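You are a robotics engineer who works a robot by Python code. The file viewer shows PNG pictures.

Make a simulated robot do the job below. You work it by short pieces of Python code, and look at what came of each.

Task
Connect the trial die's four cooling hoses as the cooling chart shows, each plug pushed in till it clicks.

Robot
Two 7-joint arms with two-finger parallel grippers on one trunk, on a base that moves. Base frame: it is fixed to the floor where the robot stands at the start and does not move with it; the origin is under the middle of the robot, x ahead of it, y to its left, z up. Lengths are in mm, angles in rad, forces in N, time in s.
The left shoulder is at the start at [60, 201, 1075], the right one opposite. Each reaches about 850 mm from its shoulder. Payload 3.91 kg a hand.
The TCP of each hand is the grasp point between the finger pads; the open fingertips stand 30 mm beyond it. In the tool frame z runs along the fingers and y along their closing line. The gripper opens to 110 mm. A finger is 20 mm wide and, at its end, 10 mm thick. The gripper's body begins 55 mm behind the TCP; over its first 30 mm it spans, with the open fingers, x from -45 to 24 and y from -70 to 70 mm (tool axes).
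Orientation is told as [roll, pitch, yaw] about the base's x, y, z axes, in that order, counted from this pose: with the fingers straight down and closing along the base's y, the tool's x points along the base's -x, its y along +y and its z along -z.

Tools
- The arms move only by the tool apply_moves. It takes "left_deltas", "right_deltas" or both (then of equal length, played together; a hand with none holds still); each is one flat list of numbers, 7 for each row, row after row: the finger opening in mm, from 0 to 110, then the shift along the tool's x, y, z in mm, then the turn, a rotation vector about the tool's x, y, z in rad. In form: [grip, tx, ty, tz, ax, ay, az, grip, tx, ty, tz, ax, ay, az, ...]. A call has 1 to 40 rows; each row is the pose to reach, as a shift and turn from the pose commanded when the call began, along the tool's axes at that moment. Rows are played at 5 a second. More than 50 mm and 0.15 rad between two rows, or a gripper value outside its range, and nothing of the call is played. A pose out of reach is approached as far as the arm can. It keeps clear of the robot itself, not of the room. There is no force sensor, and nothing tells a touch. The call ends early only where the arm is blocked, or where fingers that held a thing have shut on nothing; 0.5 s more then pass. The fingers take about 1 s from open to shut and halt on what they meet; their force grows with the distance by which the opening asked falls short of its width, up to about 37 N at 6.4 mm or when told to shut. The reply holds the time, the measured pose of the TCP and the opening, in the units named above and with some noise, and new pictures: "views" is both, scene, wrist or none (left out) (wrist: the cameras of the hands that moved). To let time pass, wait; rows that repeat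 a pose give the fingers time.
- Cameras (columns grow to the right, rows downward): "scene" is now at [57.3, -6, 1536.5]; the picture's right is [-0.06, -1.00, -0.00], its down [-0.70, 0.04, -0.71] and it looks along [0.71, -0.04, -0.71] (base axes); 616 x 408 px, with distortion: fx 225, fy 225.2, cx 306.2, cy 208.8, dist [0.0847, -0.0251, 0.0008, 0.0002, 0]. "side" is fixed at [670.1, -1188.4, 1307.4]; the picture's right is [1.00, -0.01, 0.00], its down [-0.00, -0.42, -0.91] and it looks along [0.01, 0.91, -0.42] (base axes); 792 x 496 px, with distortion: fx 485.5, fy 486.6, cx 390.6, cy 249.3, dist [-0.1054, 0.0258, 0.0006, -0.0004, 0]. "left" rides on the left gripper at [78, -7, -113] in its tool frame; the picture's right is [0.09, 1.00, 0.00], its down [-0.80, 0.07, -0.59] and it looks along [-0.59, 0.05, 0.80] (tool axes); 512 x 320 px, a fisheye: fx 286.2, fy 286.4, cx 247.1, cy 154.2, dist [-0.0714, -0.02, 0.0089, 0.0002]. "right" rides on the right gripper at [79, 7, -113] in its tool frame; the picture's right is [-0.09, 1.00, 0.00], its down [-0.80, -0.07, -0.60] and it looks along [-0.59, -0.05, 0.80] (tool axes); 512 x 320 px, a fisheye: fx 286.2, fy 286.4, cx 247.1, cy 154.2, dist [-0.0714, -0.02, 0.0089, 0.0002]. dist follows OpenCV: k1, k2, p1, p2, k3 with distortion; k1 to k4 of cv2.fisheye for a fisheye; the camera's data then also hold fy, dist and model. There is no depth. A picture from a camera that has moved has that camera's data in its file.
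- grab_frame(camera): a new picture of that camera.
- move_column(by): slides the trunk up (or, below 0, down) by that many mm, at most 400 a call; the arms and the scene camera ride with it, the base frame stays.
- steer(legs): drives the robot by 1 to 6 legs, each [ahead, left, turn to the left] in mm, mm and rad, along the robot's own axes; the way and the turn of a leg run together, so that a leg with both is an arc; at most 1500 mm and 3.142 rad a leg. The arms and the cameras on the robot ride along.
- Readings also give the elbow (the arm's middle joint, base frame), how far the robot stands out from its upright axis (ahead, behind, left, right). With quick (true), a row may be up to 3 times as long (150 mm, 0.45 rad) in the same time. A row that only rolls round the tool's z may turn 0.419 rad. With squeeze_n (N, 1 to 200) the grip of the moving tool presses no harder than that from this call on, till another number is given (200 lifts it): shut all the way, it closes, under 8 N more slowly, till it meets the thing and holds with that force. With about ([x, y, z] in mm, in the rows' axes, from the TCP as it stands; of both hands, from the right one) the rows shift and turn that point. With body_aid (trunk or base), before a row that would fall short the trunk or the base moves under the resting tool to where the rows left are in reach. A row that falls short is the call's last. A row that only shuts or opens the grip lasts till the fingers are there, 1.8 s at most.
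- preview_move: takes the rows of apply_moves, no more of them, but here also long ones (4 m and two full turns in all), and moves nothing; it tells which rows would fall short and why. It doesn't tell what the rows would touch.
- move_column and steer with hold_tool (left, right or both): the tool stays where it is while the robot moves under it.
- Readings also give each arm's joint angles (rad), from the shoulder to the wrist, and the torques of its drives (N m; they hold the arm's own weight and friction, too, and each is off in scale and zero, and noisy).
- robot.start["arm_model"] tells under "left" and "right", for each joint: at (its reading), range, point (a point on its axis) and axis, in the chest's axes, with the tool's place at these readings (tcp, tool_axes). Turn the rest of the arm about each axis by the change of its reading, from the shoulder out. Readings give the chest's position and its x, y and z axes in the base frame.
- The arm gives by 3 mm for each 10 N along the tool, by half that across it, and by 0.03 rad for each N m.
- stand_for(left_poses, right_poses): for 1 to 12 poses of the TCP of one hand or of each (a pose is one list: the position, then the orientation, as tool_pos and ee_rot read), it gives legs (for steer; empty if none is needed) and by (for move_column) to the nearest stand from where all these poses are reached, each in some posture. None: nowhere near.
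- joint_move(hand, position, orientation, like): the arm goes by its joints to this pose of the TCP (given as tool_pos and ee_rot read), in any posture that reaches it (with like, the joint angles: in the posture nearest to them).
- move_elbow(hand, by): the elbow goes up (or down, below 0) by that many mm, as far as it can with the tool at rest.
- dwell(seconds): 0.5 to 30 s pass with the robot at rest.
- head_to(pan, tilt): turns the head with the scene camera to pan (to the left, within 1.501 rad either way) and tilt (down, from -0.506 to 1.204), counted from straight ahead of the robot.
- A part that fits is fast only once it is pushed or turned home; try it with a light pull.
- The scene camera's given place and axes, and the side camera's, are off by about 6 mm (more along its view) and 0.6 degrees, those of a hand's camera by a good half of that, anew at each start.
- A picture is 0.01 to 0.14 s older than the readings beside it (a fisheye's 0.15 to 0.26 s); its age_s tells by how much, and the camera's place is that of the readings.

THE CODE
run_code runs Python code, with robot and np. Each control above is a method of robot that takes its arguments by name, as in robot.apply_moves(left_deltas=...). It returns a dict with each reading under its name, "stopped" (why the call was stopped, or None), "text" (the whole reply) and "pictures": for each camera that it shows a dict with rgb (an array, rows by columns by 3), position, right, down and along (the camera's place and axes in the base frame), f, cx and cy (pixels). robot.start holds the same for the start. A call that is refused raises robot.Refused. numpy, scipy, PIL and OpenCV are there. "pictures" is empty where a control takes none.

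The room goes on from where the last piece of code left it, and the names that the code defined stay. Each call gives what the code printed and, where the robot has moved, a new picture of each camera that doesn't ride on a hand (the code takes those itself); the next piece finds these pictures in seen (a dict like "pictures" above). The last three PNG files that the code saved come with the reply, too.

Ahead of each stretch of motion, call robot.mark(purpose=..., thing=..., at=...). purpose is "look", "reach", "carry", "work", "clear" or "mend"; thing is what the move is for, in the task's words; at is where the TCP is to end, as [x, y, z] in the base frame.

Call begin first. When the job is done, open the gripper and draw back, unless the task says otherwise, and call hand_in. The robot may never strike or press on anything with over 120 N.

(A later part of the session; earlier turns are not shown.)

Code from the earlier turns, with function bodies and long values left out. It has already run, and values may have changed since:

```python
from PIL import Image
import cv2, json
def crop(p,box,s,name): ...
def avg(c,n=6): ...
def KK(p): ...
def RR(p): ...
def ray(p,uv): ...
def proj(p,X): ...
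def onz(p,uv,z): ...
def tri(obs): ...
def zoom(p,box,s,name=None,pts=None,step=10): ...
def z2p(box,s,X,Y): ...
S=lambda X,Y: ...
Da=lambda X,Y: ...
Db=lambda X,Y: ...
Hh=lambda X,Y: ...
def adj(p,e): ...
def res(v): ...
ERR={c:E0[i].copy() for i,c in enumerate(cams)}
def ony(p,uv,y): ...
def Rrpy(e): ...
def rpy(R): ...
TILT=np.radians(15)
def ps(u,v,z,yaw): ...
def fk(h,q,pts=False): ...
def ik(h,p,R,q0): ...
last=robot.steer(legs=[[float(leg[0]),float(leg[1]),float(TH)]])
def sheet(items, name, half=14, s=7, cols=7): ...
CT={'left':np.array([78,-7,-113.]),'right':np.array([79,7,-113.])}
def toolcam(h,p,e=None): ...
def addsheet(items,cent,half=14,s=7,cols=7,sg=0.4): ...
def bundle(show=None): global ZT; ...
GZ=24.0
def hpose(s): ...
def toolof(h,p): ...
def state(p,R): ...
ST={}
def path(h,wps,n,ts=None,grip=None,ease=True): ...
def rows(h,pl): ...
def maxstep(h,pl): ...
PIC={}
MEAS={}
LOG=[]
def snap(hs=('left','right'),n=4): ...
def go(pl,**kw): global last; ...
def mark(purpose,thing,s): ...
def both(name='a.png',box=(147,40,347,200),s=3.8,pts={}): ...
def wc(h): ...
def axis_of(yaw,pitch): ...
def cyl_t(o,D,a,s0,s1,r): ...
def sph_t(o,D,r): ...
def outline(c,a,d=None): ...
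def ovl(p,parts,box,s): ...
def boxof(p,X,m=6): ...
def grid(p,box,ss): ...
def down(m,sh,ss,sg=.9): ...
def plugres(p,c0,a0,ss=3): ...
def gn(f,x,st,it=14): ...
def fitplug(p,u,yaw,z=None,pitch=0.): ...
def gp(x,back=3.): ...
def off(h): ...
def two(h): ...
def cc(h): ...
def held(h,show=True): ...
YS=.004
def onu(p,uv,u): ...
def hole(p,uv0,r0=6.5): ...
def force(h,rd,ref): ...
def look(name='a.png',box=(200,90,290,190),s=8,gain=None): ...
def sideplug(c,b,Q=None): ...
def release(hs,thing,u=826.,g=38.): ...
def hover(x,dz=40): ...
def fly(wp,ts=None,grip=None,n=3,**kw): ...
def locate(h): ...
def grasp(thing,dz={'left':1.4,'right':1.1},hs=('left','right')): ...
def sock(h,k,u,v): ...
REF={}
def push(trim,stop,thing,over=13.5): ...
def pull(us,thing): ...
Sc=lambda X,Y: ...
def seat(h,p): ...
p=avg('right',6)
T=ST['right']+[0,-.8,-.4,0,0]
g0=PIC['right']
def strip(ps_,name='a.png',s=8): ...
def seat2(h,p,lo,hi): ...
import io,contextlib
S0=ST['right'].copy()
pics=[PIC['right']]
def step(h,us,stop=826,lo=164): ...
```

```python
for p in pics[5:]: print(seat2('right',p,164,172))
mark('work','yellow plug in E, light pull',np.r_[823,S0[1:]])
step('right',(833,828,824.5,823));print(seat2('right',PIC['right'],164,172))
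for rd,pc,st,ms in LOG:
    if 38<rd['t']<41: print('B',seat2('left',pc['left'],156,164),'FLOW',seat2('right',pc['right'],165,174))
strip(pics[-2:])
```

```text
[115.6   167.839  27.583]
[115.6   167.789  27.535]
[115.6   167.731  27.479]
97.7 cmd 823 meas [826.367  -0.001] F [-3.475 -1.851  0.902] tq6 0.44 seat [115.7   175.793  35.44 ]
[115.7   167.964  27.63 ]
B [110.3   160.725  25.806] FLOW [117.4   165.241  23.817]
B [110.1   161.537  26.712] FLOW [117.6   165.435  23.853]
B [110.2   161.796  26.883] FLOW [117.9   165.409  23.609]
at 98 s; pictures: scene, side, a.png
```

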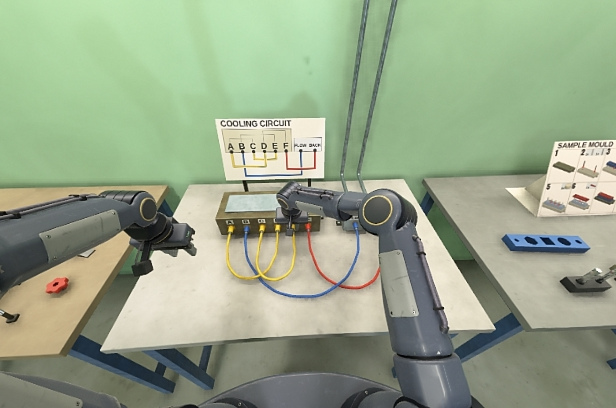

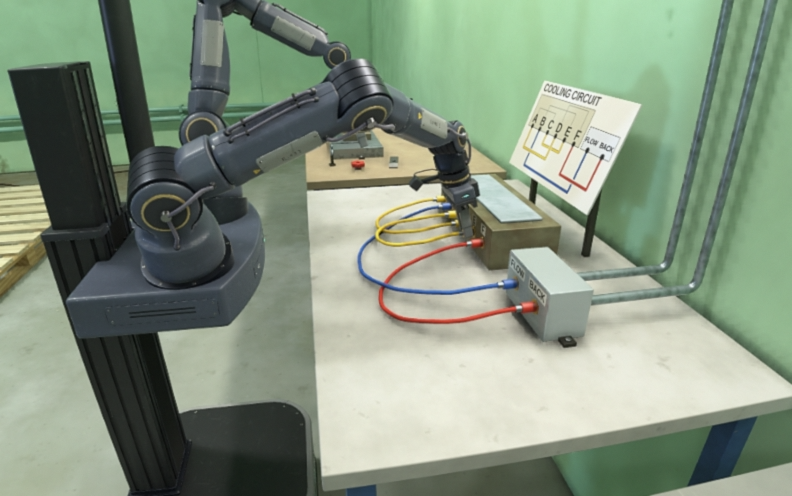

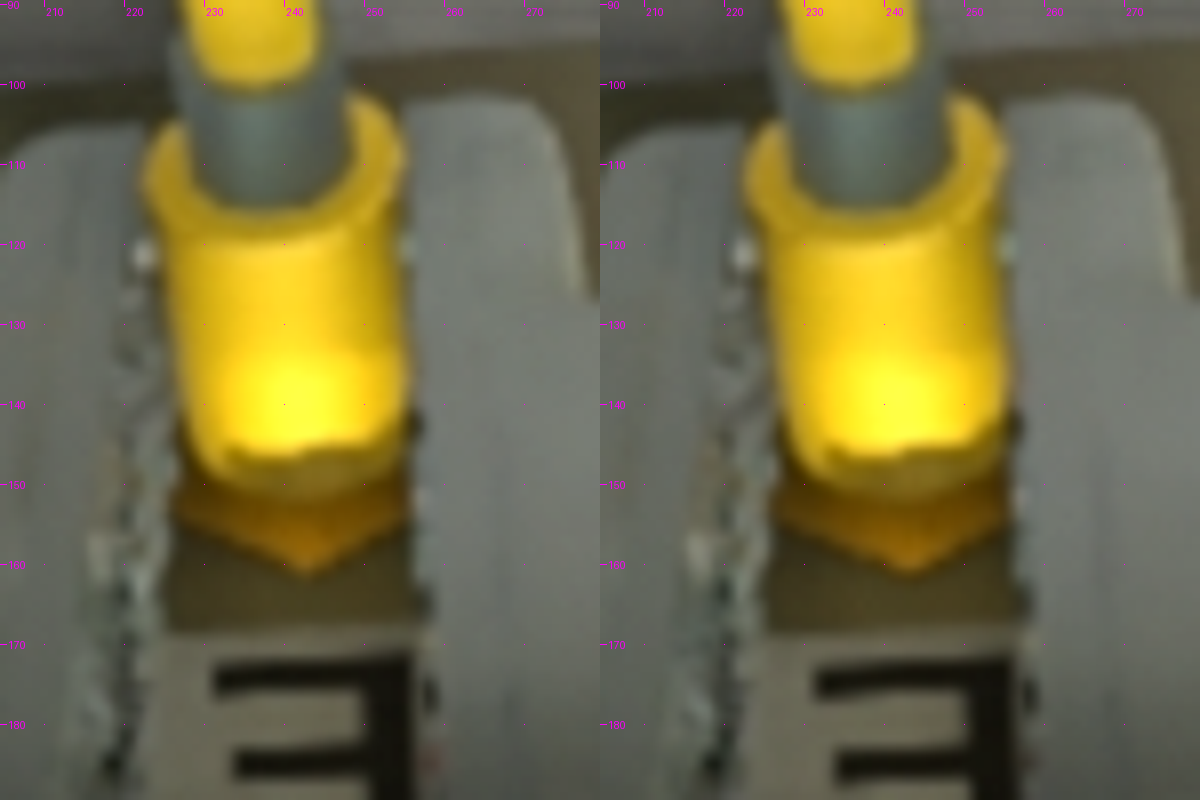

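```python
release(['right'],'yellow plug in E',826)
print(seat2('right',PIC['right'],164,172))
pE=avg('right',8);zoom(np.clip(pE['rgb']*1.4,0,255).astype(np.uint8),(110,80,450,190),4.5,'a.png')
strip([l[1]['right'] for l in LOG if l[0]['t'] in (60.1,89.6)]+[pE],'b.png',6.5)
```

```text
t 98.5 stopped None chest z 1074.2
right cmd [ 826.    -288.3    866.3      0.004    0.   ] meas-cmd [ 0.296 -2.067  0.345  0.002 -0.002  0.   ] gap 37.7 
   q [-0.18, 1.218, 0.428, 1.047, -1.007, 1.014, 0.867] tq [-6.51, -17.85, 3.92, -4.52, -0.14, -0.1, -0.03]
[116.3   168.468  27.681]
at 99 s; pictures: scene, side, a.png, b.png
```

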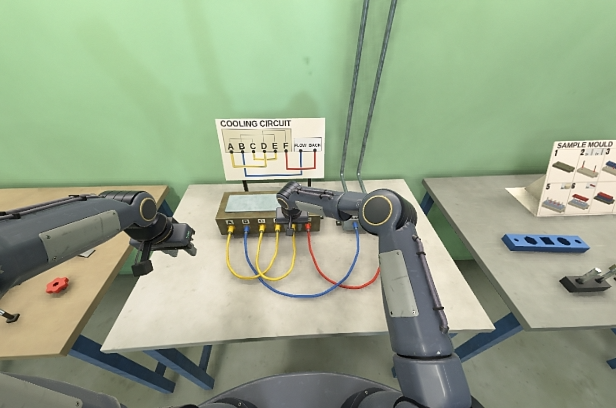

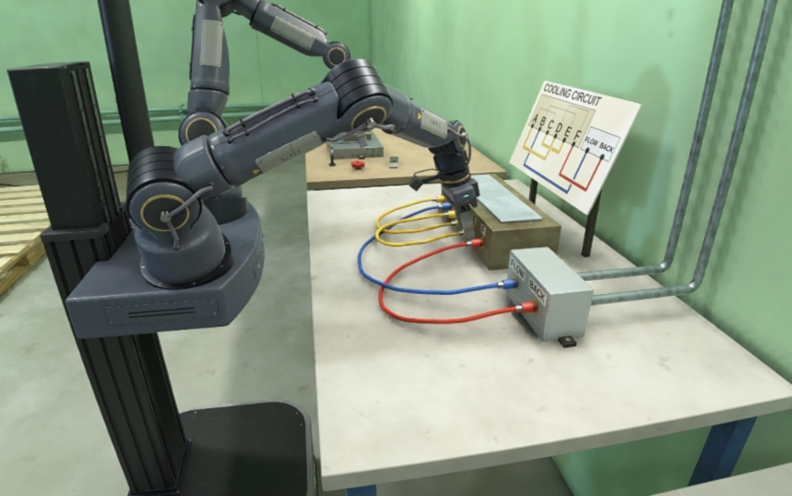

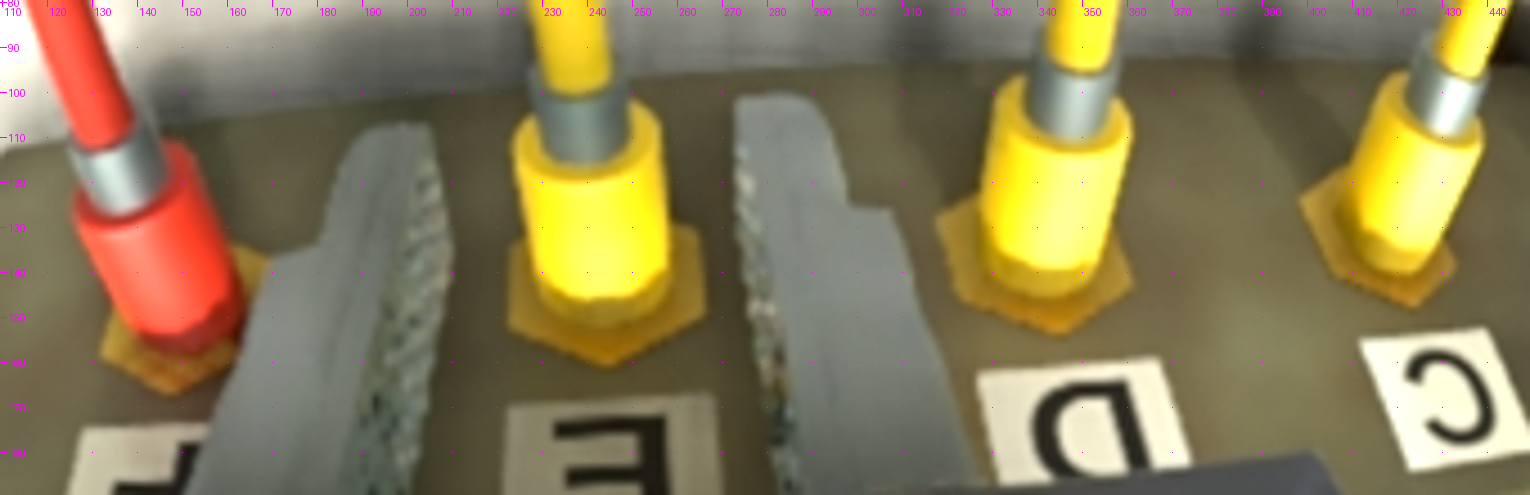

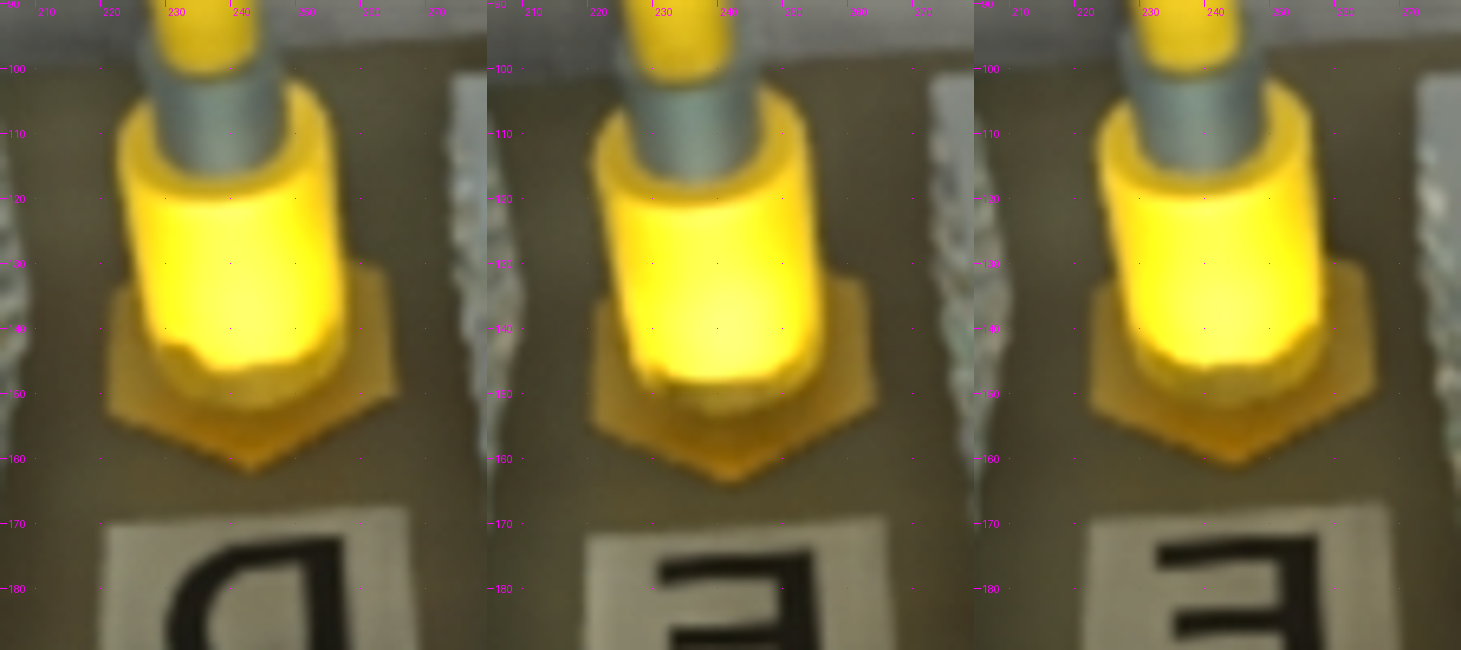

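```python
eL=[824.8,-107.6,866,YS]
mark('mend','blue plug in B',eL)
fly({'left':[[670,-30,1000,YS],[760,-85,955,YS],[812,-107,903,YS],eL],
     'right':[[812,-289,902,YS],[735,-410,960,YS],[660,-540,1003,YS],[620,-600,1020,YS]]},[.17,.5,.8,1],n=16)
print(seat2('left',PIC['left'],156,165))
pB=avg('left',8);zoom(np.clip(pB['rgb']*1.4,0,255).astype(np.uint8),(60,70,400,195),4.5,'a.png')
```

```text
rows 21
t 103.9 stopped None chest z 1075.6
left cmd [ 824.8   -107.6    866.       0.004    0.   ] meas-cmd [ 1.468 -0.568 -0.052 -0.003 -0.    -0.   ] gap 37.6 
   q [-0.089, 0.941, -0.127, 1.285, -0.386, 0.691, 0.251] tq [-5.8, -17.78, 1.92, -4.62, -0.02, -0.13, 0.03]
right cmd [ 620.    -600.    1020.       0.004    0.   ] meas-cmd [ 0.513 -1.37   0.182  0.003 -0.001  0.002] gap 37.7 
   q [0.642, 0.138, 0.595, 1.944, -0.534, 0.855, 0.195] tq [-2.63, -9.01, 3.06, -5.13, -0.03, -0.24, -0.03]
[111.1   162.122  26.543]
at 104 s; pictures: scene, side, a.png
```

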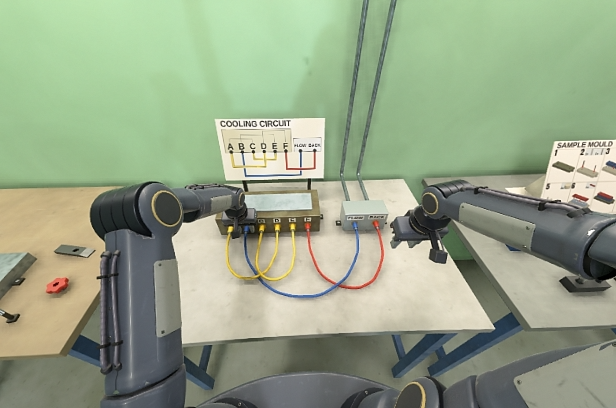

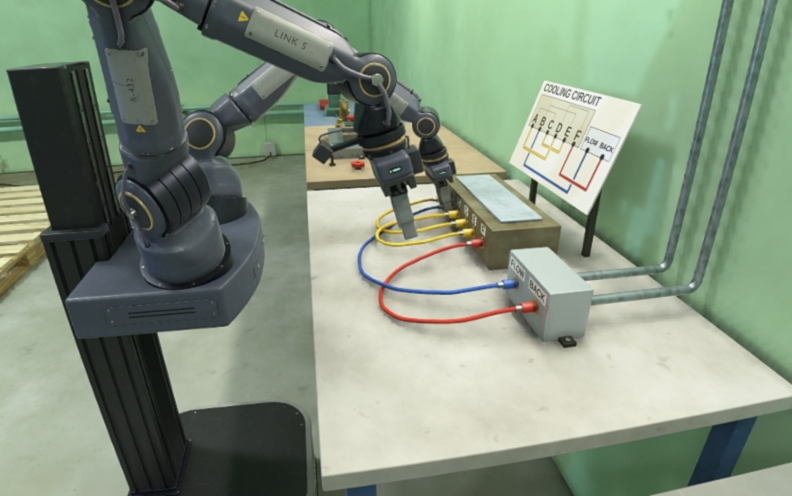

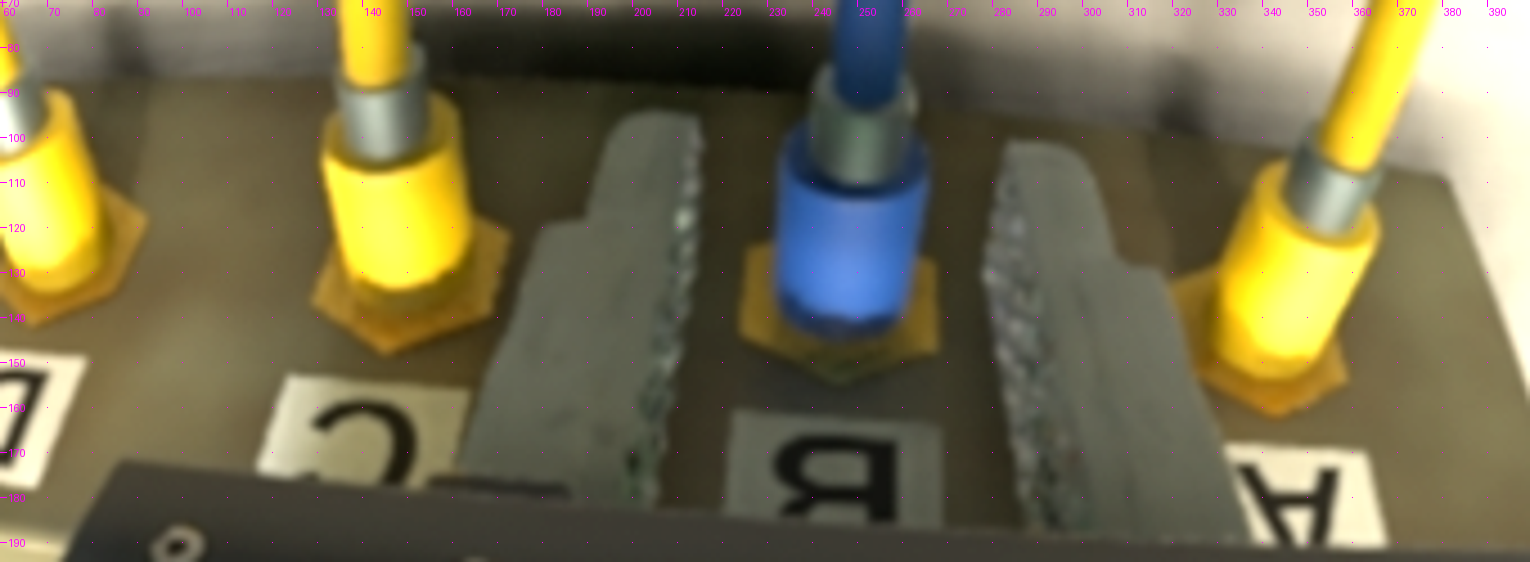

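```python
REF['left']=last;T=ST['left'].copy()
mark('mend','blue plug in B',T+[11.5,0,0,0,0])
go({'left':[(0.,T)]+[(0.,T+[d,0,0,0,d*.002]) for d in (4,8,11.5,11.5)]})
print(seat2('left',PIC['left'],156,164),1000*force('left',last,REF['left']));pp=PIC['left']
T2=T+[.8,0,0,0,0];mark('clear','blue plug in B',T2)
go({'left':[(0.,T+[6,0,0,0,.012]),(0.,T2),(38.,T2)]})
print(seat2('left',PIC['left'],156,165))
strip([pB,pp,PIC['left']],'a.png',6.5)
```

```text
t 105.8 stopped None chest z 1074.5
left cmd [ 836.3   -107.6    866.       0.004    0.023] meas-cmd [-11.6    -1.048   1.669  -0.003  -0.032  -0.001] gap 16.2 
   q [-0.086, 0.956, -0.122, 1.255, -0.38, 0.716, 0.243] tq [-6.5, -19.6, 1.85, -13.05, -0.88, -5.26, 0.02]
[110.3   160.726  25.807] [25.346  0.145 -5.685]
t 106.9 stopped None chest z 1075.2
left cmd [ 825.6   -107.6    866.       0.004    0.   ] meas-cmd [ 0.728 -0.738  1.047 -0.002 -0.001 -0.   ] gap 38.1 
   q [-0.077, 0.944, -0.105, 1.276, -0.412, 0.7, 0.265] tq [-6.34, -17.86, 1.43, -4.5, -0.16, -0.25, 0.1]
[108.4   159.149  25.704]
at 107 s; pictures: scene, side, a.png
```

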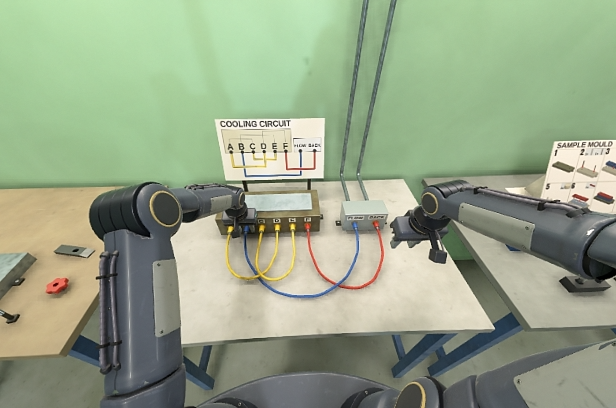

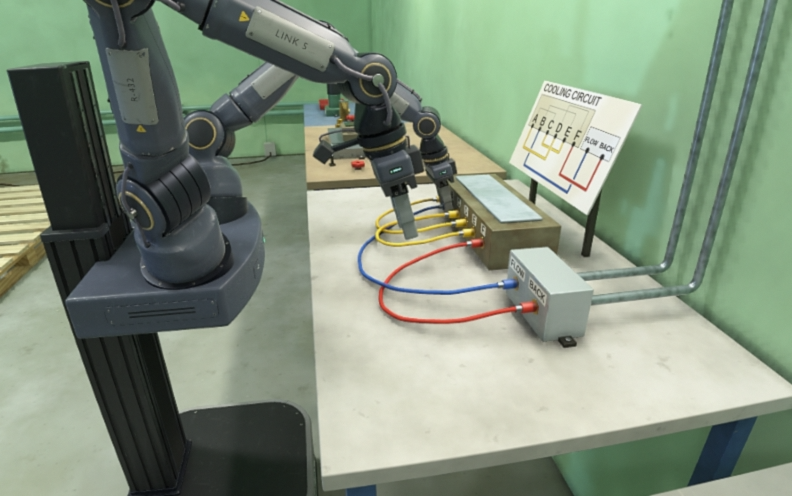

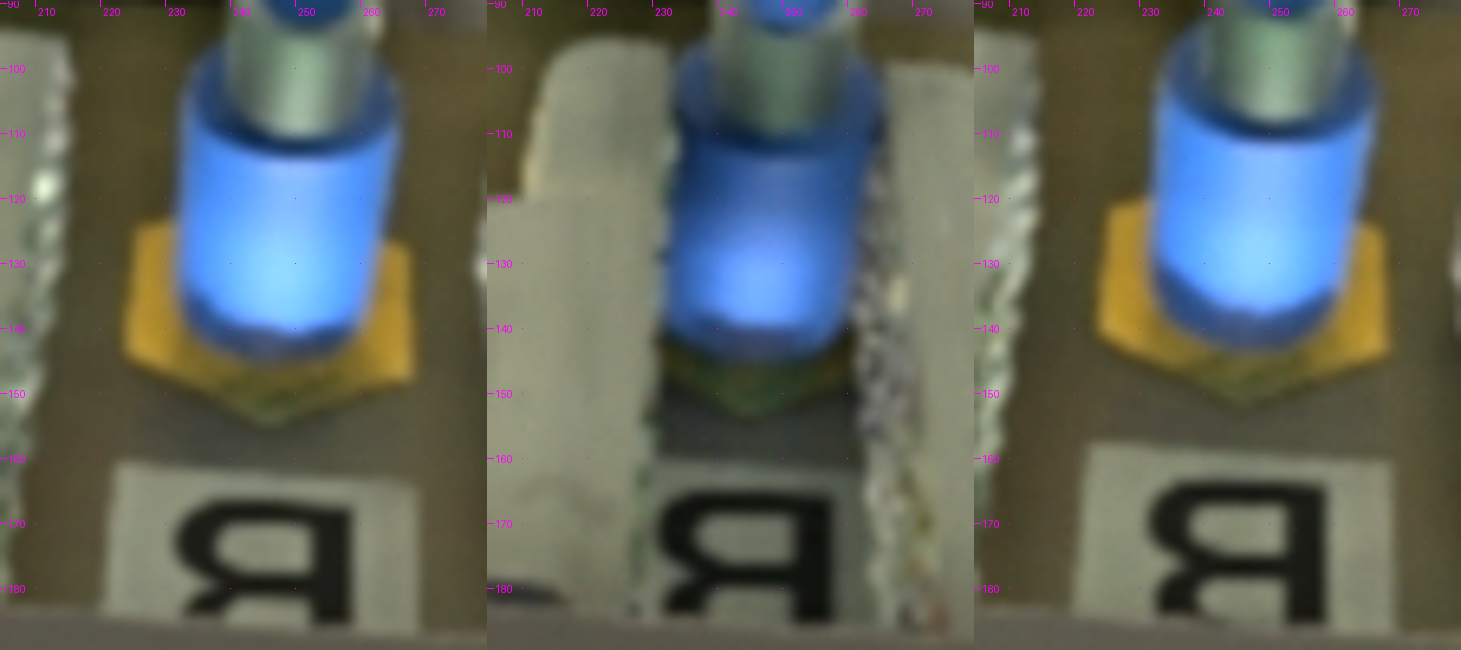

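```python
eL=[825,-168,866.2,YS]
mark('mend','yellow plug in C',eL)
fly({'left':[[819,-109,892,YS],[817,-138,899,YS],[819,-166.5,892,YS],eL]},[.28,.5,.72,1],n=9)
p1=PIC['left'];print(seat2('left',p1,156,165))
strip([p1],'a.png',6.5)
```

```text
rows 9
t 109.1 stopped None chest z 1075.3
left cmd [ 825.    -168.     866.2      0.004    0.   ] meas-cmd [ 0.59  -0.275 -0.232 -0.003 -0.001 -0.   ] gap 38.1 
   q [-0.197, 0.993, -0.129, 1.258, -0.414, 0.71, 0.382] tq [-5.76, -17.27, 1.9, -4.8, -0.04, -0.13, 0.01]
[109.    160.509  26.536]
at 109 s; pictures: scene, side, a.png
```

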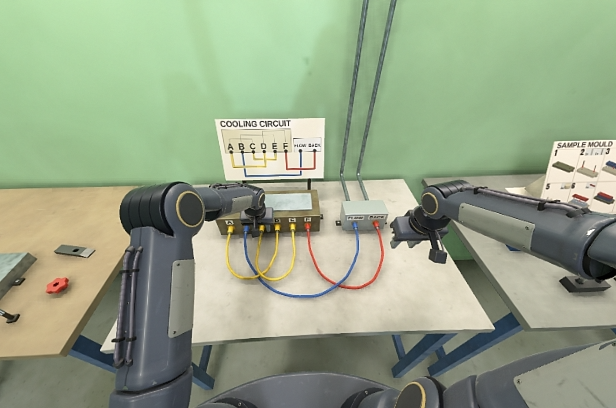

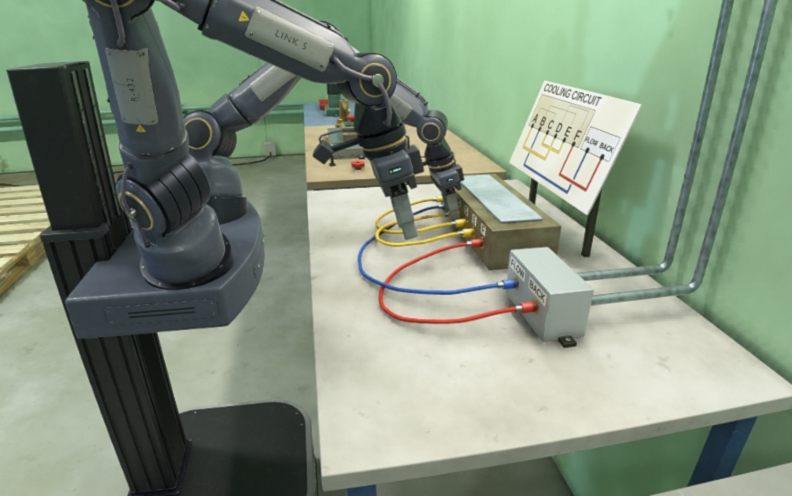

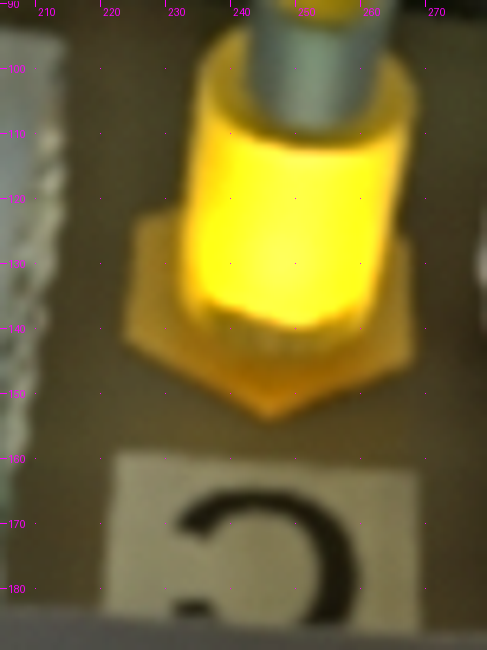

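```python
eL=[620,0,1020,YS]
mark('clear','cooling hoses',eL)
fly({'left':[[812,-167,902,YS],[725,-85,965,YS],[660,-30,1002,YS],eL]},[.2,.55,.8,1],n=14)
sdn=avg('side',8);scn=avg('scene',8)
crop(scn,(195,110,415,310),5,'a.png');crop(sdn,(345,165,605,350),5,'b.png')
Image.fromarray(np.hstack([avg(h,4)['rgb'][:200] for h in CT])).resize((1536,300),Image.BICUBIC).save('c.png')
```

```text
rows 17
t 113.0 stopped None chest z 1075.9
left cmd [ 620.      -0.    1020.       0.004    0.   ] meas-cmd [-0.108  0.88  -0.281 -0.003 -0.001 -0.002] gap 38.1 
   q [-0.031, 0.127, -0.175, 1.925, -0.386, 0.808, 0.044] tq [-2.96, -8.02, 2.56, -4.73, -0.1, -0.09, 0.06]
at 113 s; pictures: scene, side, a.png, b.png, c.png
```

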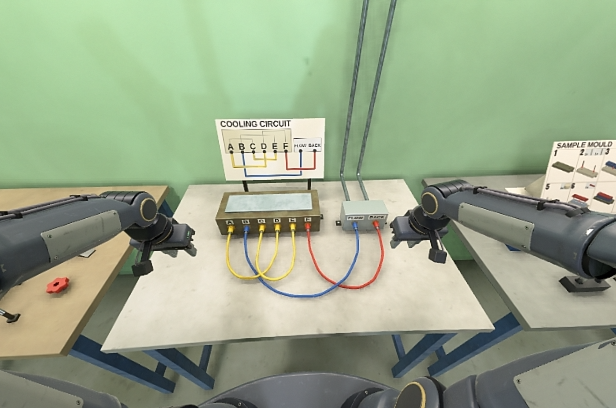

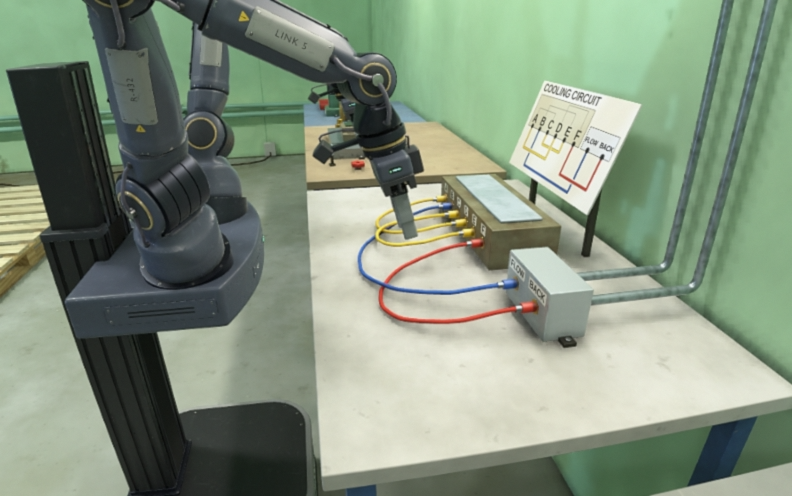

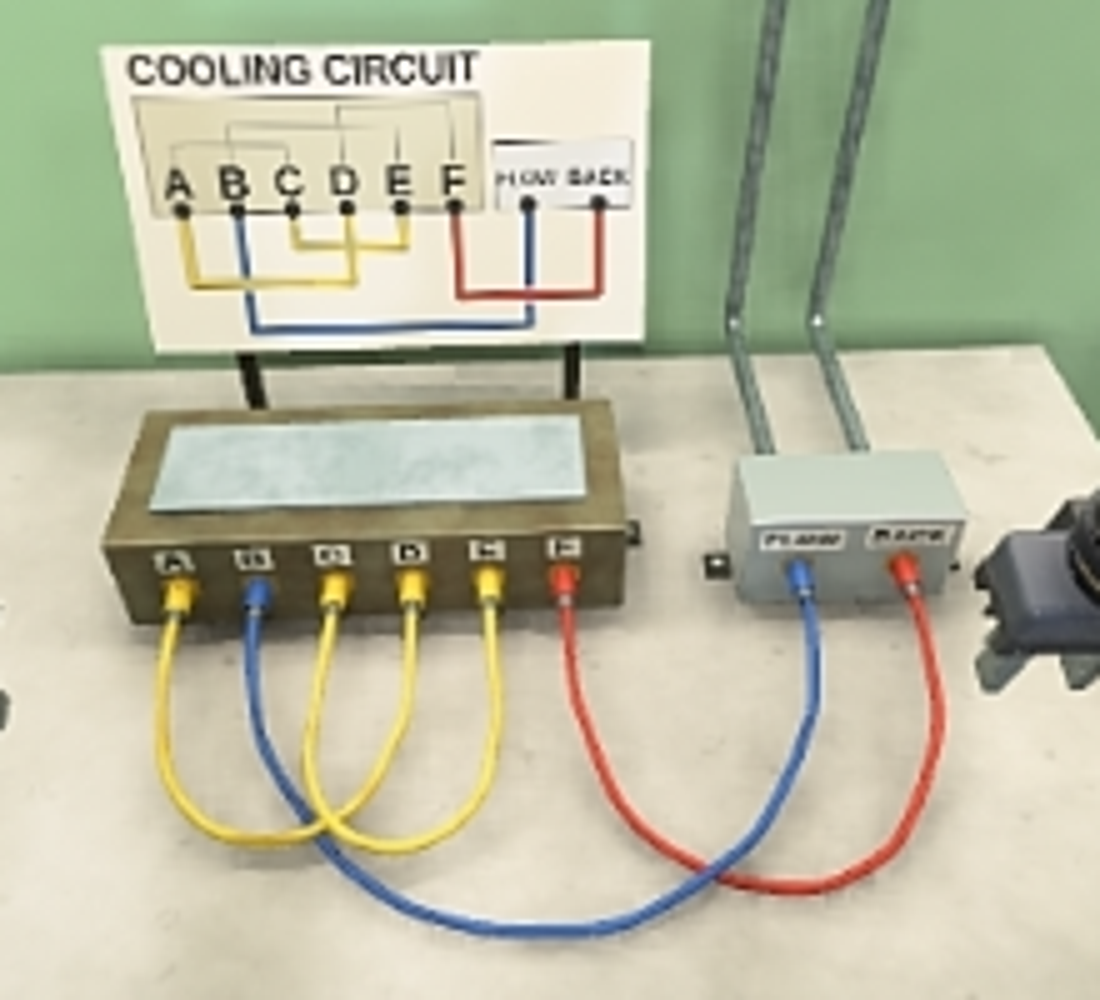

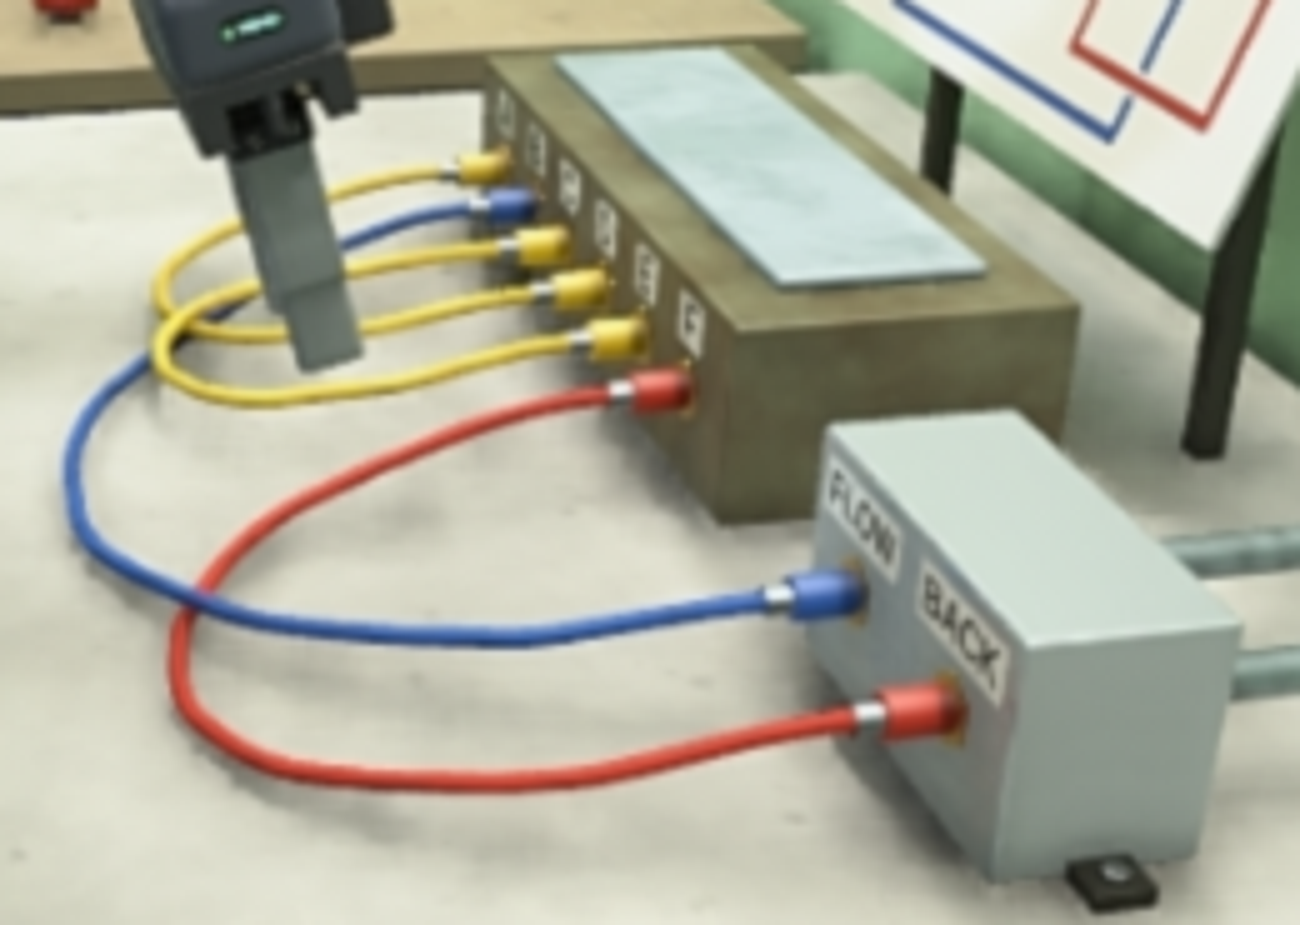

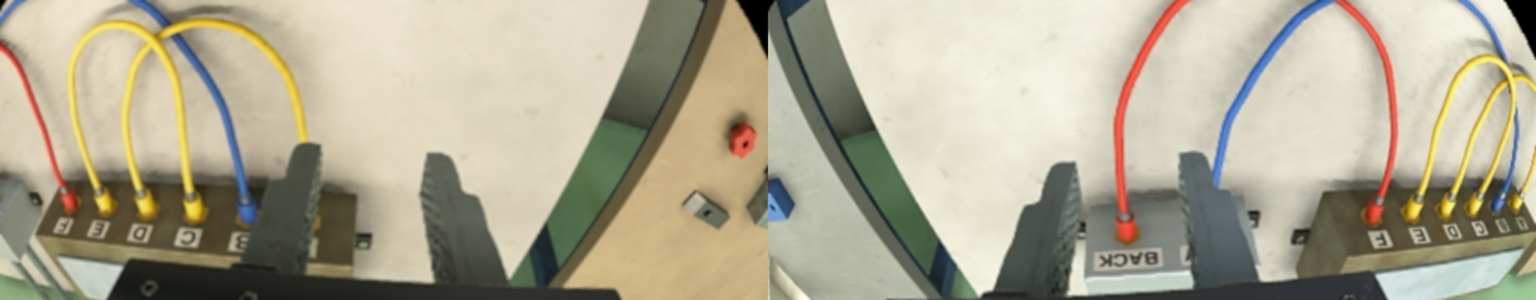

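Request:
hand_in()

```text
Handed in.
```

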